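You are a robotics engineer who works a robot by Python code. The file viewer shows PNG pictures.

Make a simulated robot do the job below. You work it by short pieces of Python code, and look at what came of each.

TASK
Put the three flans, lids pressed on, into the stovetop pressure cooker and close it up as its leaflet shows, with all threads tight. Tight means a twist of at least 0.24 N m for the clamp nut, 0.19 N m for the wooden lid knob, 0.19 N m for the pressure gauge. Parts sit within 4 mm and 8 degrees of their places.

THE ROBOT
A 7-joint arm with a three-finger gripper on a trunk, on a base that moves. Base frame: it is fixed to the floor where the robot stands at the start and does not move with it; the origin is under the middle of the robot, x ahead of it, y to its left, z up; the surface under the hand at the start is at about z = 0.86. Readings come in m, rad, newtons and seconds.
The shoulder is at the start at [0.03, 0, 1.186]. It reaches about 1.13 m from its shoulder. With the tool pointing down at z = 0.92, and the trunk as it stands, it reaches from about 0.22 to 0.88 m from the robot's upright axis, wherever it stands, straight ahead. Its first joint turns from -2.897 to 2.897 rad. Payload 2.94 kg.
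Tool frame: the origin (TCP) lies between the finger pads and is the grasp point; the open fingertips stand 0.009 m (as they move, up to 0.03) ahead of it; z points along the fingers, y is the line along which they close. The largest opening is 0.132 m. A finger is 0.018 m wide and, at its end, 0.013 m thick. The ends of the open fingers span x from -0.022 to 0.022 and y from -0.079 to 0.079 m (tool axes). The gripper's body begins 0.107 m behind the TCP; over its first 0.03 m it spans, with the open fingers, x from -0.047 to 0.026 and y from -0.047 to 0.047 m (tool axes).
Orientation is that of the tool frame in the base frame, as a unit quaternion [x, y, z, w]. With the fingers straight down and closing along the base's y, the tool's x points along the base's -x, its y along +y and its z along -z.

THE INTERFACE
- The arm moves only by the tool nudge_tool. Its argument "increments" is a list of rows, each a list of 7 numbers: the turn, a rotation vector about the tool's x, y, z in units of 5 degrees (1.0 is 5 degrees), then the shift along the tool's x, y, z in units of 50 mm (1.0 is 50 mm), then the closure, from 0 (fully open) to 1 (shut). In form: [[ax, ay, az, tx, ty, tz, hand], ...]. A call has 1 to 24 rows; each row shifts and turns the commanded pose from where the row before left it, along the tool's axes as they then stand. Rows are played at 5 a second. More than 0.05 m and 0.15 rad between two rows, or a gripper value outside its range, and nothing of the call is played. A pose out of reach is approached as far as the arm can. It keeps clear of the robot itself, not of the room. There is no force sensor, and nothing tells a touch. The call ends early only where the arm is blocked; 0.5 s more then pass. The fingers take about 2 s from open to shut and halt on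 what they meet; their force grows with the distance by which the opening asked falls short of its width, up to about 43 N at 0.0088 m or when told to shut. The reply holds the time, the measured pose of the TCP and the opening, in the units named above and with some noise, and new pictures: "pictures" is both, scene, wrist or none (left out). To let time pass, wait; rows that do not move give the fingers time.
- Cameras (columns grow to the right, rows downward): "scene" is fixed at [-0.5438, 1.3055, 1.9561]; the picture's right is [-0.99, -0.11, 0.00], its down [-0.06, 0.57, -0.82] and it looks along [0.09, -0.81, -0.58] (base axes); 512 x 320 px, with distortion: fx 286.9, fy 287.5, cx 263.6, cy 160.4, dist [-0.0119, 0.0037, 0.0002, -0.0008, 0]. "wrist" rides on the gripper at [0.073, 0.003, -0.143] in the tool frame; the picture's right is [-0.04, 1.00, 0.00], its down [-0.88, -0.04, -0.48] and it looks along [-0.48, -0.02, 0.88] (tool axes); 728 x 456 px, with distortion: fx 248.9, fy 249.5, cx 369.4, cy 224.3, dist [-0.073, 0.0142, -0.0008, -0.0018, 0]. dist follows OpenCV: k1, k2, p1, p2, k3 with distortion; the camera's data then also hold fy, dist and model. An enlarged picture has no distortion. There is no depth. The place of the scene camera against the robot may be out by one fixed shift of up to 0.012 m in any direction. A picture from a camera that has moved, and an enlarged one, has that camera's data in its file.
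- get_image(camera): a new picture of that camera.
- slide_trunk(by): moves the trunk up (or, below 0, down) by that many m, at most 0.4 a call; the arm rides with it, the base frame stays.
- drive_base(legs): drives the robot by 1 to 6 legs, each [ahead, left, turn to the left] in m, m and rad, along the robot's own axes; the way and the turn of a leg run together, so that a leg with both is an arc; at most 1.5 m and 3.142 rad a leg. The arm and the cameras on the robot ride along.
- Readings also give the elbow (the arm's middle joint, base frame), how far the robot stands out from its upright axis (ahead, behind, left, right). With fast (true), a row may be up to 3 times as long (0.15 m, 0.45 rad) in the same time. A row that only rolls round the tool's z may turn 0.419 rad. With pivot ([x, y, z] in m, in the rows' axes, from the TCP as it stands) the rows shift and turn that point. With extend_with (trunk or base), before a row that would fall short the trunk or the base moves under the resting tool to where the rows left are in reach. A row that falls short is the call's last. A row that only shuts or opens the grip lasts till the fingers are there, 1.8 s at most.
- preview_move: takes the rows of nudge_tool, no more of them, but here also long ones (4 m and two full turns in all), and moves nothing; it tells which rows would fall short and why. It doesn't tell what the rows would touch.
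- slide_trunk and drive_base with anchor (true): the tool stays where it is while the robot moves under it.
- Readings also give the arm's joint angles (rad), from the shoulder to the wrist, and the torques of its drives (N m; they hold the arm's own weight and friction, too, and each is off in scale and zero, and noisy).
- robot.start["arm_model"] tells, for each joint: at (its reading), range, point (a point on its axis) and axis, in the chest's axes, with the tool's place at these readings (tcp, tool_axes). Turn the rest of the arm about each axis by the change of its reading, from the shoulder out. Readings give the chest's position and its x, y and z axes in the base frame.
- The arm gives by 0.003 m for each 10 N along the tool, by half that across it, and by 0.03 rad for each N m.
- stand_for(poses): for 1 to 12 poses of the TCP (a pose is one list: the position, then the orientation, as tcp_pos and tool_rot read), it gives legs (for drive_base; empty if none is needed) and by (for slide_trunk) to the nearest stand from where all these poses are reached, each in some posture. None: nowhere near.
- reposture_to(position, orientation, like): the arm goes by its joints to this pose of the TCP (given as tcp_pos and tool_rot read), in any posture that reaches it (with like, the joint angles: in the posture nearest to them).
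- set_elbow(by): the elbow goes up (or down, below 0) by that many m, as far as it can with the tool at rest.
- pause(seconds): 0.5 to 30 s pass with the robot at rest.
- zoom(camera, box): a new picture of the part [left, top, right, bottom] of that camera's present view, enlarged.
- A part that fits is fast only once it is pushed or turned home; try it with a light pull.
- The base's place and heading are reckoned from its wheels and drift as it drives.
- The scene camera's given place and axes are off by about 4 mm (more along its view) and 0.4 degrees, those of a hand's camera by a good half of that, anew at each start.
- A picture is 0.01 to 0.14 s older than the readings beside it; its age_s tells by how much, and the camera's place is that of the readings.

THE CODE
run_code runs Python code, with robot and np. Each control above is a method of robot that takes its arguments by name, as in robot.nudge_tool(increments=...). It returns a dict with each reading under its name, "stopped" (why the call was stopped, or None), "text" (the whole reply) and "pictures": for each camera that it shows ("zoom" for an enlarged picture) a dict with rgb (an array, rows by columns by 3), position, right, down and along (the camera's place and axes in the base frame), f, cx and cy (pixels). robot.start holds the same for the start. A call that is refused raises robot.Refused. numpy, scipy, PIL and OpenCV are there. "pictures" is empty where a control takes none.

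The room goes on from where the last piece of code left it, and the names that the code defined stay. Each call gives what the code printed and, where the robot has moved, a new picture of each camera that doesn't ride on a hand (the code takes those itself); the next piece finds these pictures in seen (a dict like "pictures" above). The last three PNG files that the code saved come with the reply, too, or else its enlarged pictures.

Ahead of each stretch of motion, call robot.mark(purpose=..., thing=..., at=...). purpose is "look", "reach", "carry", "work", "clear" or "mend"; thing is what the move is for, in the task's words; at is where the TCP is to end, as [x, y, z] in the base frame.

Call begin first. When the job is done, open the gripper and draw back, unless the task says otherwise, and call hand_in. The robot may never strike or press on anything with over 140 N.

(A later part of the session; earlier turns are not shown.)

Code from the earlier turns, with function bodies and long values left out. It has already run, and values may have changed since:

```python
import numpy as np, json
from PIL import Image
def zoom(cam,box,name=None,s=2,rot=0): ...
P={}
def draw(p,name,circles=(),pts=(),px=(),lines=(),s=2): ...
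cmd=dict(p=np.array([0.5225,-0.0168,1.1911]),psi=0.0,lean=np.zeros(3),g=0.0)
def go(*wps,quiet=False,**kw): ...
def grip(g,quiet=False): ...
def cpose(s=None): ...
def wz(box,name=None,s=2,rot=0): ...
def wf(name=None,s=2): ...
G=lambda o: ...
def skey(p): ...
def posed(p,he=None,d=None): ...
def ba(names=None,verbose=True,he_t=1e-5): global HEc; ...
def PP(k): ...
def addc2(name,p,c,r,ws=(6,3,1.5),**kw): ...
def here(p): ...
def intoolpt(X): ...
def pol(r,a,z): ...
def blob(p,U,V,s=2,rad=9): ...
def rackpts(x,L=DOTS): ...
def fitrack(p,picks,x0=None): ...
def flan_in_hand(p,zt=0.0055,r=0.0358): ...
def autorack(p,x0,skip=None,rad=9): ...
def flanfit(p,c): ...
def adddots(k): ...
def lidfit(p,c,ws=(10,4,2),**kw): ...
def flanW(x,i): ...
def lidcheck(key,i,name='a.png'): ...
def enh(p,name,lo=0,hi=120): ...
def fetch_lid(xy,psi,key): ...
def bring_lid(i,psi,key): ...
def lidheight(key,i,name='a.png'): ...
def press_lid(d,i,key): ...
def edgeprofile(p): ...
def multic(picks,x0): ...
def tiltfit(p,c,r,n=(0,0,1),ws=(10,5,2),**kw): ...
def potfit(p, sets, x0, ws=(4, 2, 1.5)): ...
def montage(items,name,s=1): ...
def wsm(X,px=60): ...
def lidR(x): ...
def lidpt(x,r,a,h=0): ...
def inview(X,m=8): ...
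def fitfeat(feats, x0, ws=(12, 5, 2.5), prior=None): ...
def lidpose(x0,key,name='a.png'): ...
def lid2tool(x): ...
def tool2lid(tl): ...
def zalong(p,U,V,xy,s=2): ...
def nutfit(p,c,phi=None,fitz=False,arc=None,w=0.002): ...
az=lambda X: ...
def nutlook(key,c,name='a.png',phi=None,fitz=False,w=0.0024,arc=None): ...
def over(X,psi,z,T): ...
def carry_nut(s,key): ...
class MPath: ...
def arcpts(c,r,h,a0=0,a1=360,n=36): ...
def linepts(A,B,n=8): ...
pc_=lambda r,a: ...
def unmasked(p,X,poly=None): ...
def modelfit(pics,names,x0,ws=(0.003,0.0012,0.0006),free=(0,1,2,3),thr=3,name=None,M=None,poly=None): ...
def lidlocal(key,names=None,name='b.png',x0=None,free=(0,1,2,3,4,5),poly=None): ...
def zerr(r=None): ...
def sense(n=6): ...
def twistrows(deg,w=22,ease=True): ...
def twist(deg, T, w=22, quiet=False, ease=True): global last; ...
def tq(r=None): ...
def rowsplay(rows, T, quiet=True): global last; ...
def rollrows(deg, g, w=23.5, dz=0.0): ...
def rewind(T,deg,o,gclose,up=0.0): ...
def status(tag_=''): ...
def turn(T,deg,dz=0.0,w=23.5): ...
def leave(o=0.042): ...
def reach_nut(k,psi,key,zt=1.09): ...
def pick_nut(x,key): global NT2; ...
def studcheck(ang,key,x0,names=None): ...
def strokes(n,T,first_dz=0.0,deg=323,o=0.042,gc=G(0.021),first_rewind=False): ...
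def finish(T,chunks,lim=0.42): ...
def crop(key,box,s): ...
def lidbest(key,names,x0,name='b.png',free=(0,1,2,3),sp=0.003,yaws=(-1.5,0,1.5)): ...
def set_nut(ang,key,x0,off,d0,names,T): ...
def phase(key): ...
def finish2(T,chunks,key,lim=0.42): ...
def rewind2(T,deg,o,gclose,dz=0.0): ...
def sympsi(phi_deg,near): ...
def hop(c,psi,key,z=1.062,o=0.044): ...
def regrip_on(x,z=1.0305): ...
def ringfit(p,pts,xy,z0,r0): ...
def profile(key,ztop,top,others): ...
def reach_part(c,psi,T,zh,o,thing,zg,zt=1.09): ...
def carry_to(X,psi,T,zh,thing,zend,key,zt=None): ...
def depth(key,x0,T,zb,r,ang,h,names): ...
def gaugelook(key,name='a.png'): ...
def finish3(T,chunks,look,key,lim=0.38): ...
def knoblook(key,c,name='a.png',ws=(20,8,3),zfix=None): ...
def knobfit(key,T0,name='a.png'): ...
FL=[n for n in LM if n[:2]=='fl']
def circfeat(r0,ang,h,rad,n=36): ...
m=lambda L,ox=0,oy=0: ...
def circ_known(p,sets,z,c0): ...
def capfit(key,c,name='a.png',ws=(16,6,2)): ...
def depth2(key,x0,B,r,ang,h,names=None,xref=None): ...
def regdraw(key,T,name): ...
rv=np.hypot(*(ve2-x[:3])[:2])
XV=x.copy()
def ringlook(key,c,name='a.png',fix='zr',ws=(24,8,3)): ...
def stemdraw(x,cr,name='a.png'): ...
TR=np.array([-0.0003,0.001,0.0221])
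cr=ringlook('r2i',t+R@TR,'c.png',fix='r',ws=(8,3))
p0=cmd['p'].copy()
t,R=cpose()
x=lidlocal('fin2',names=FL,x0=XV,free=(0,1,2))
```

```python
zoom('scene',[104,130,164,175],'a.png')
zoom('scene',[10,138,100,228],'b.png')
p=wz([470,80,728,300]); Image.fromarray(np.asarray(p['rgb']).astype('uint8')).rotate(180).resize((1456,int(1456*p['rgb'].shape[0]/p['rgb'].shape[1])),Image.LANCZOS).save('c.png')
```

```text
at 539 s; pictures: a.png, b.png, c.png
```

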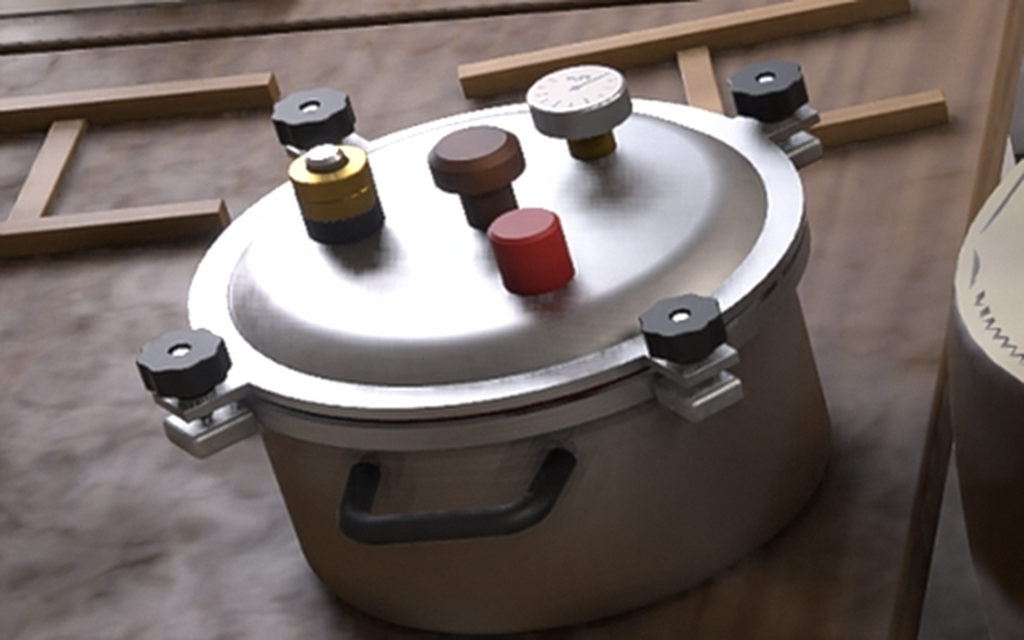

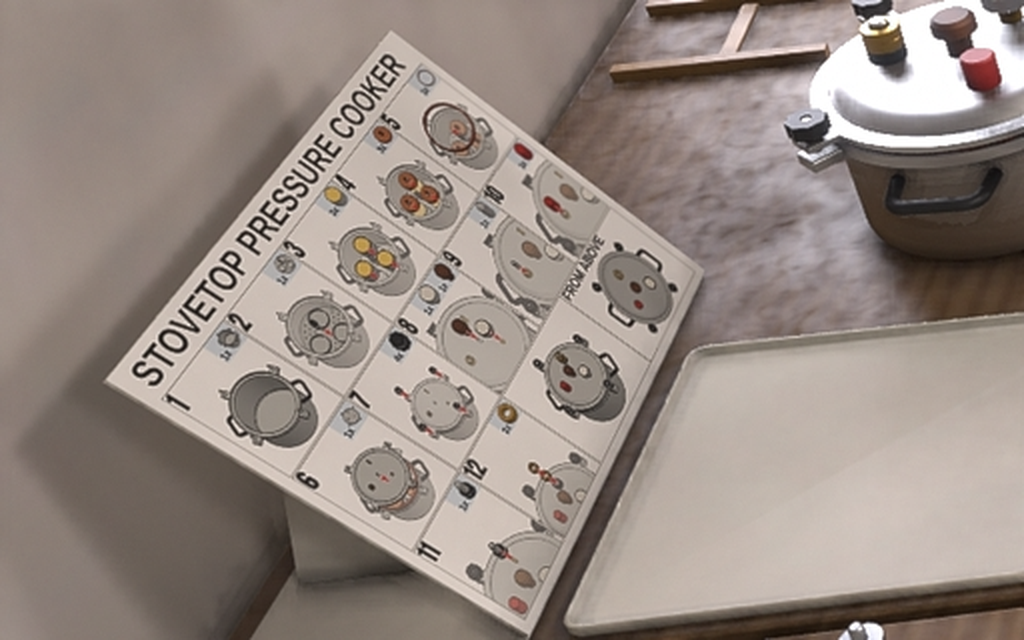

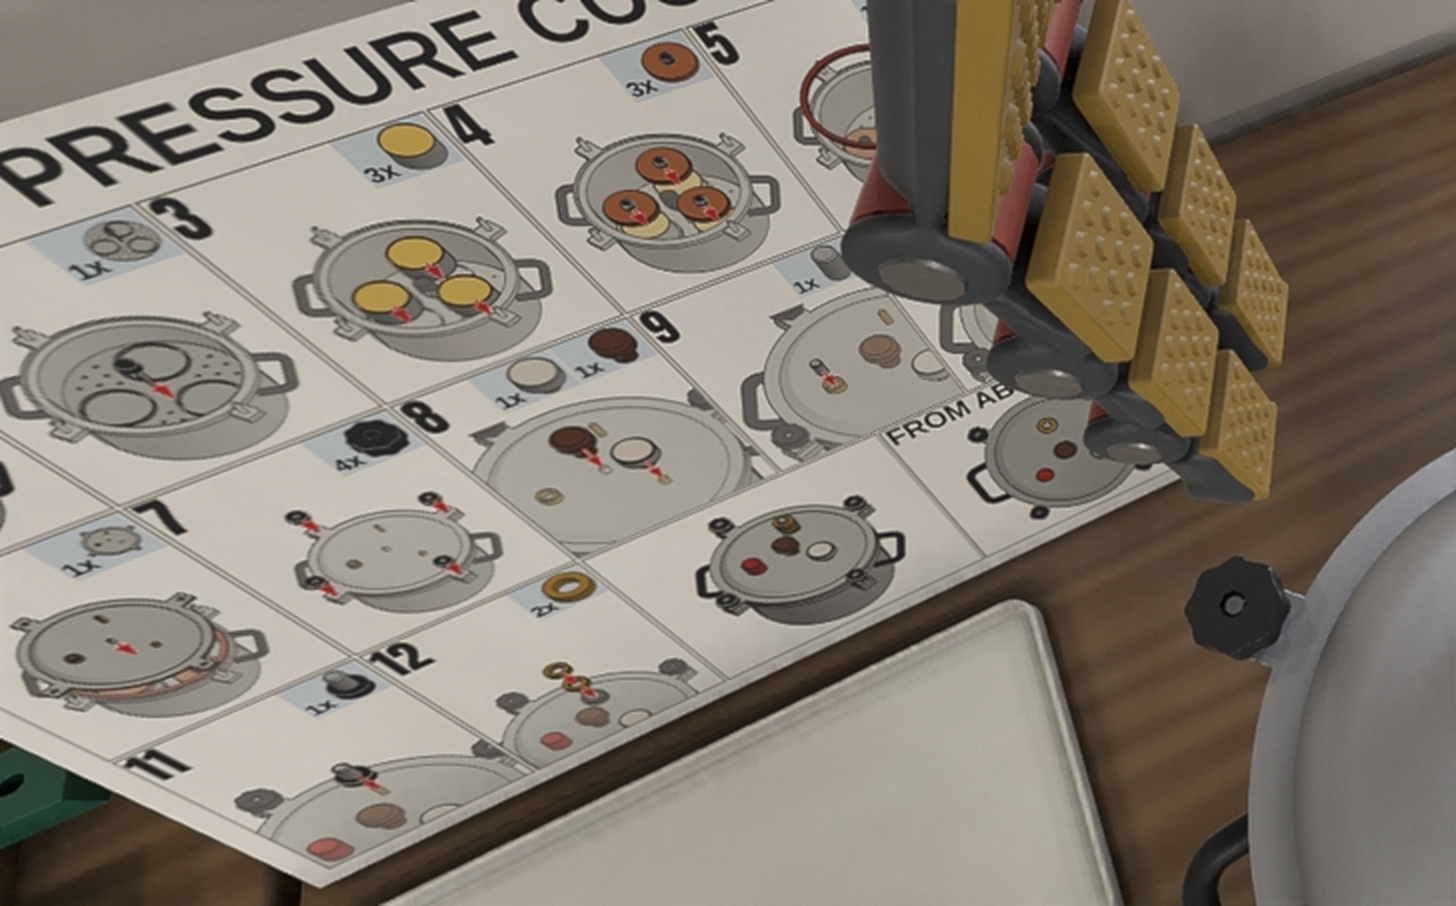

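Request:
hand_in()

```text
Handed in.
```

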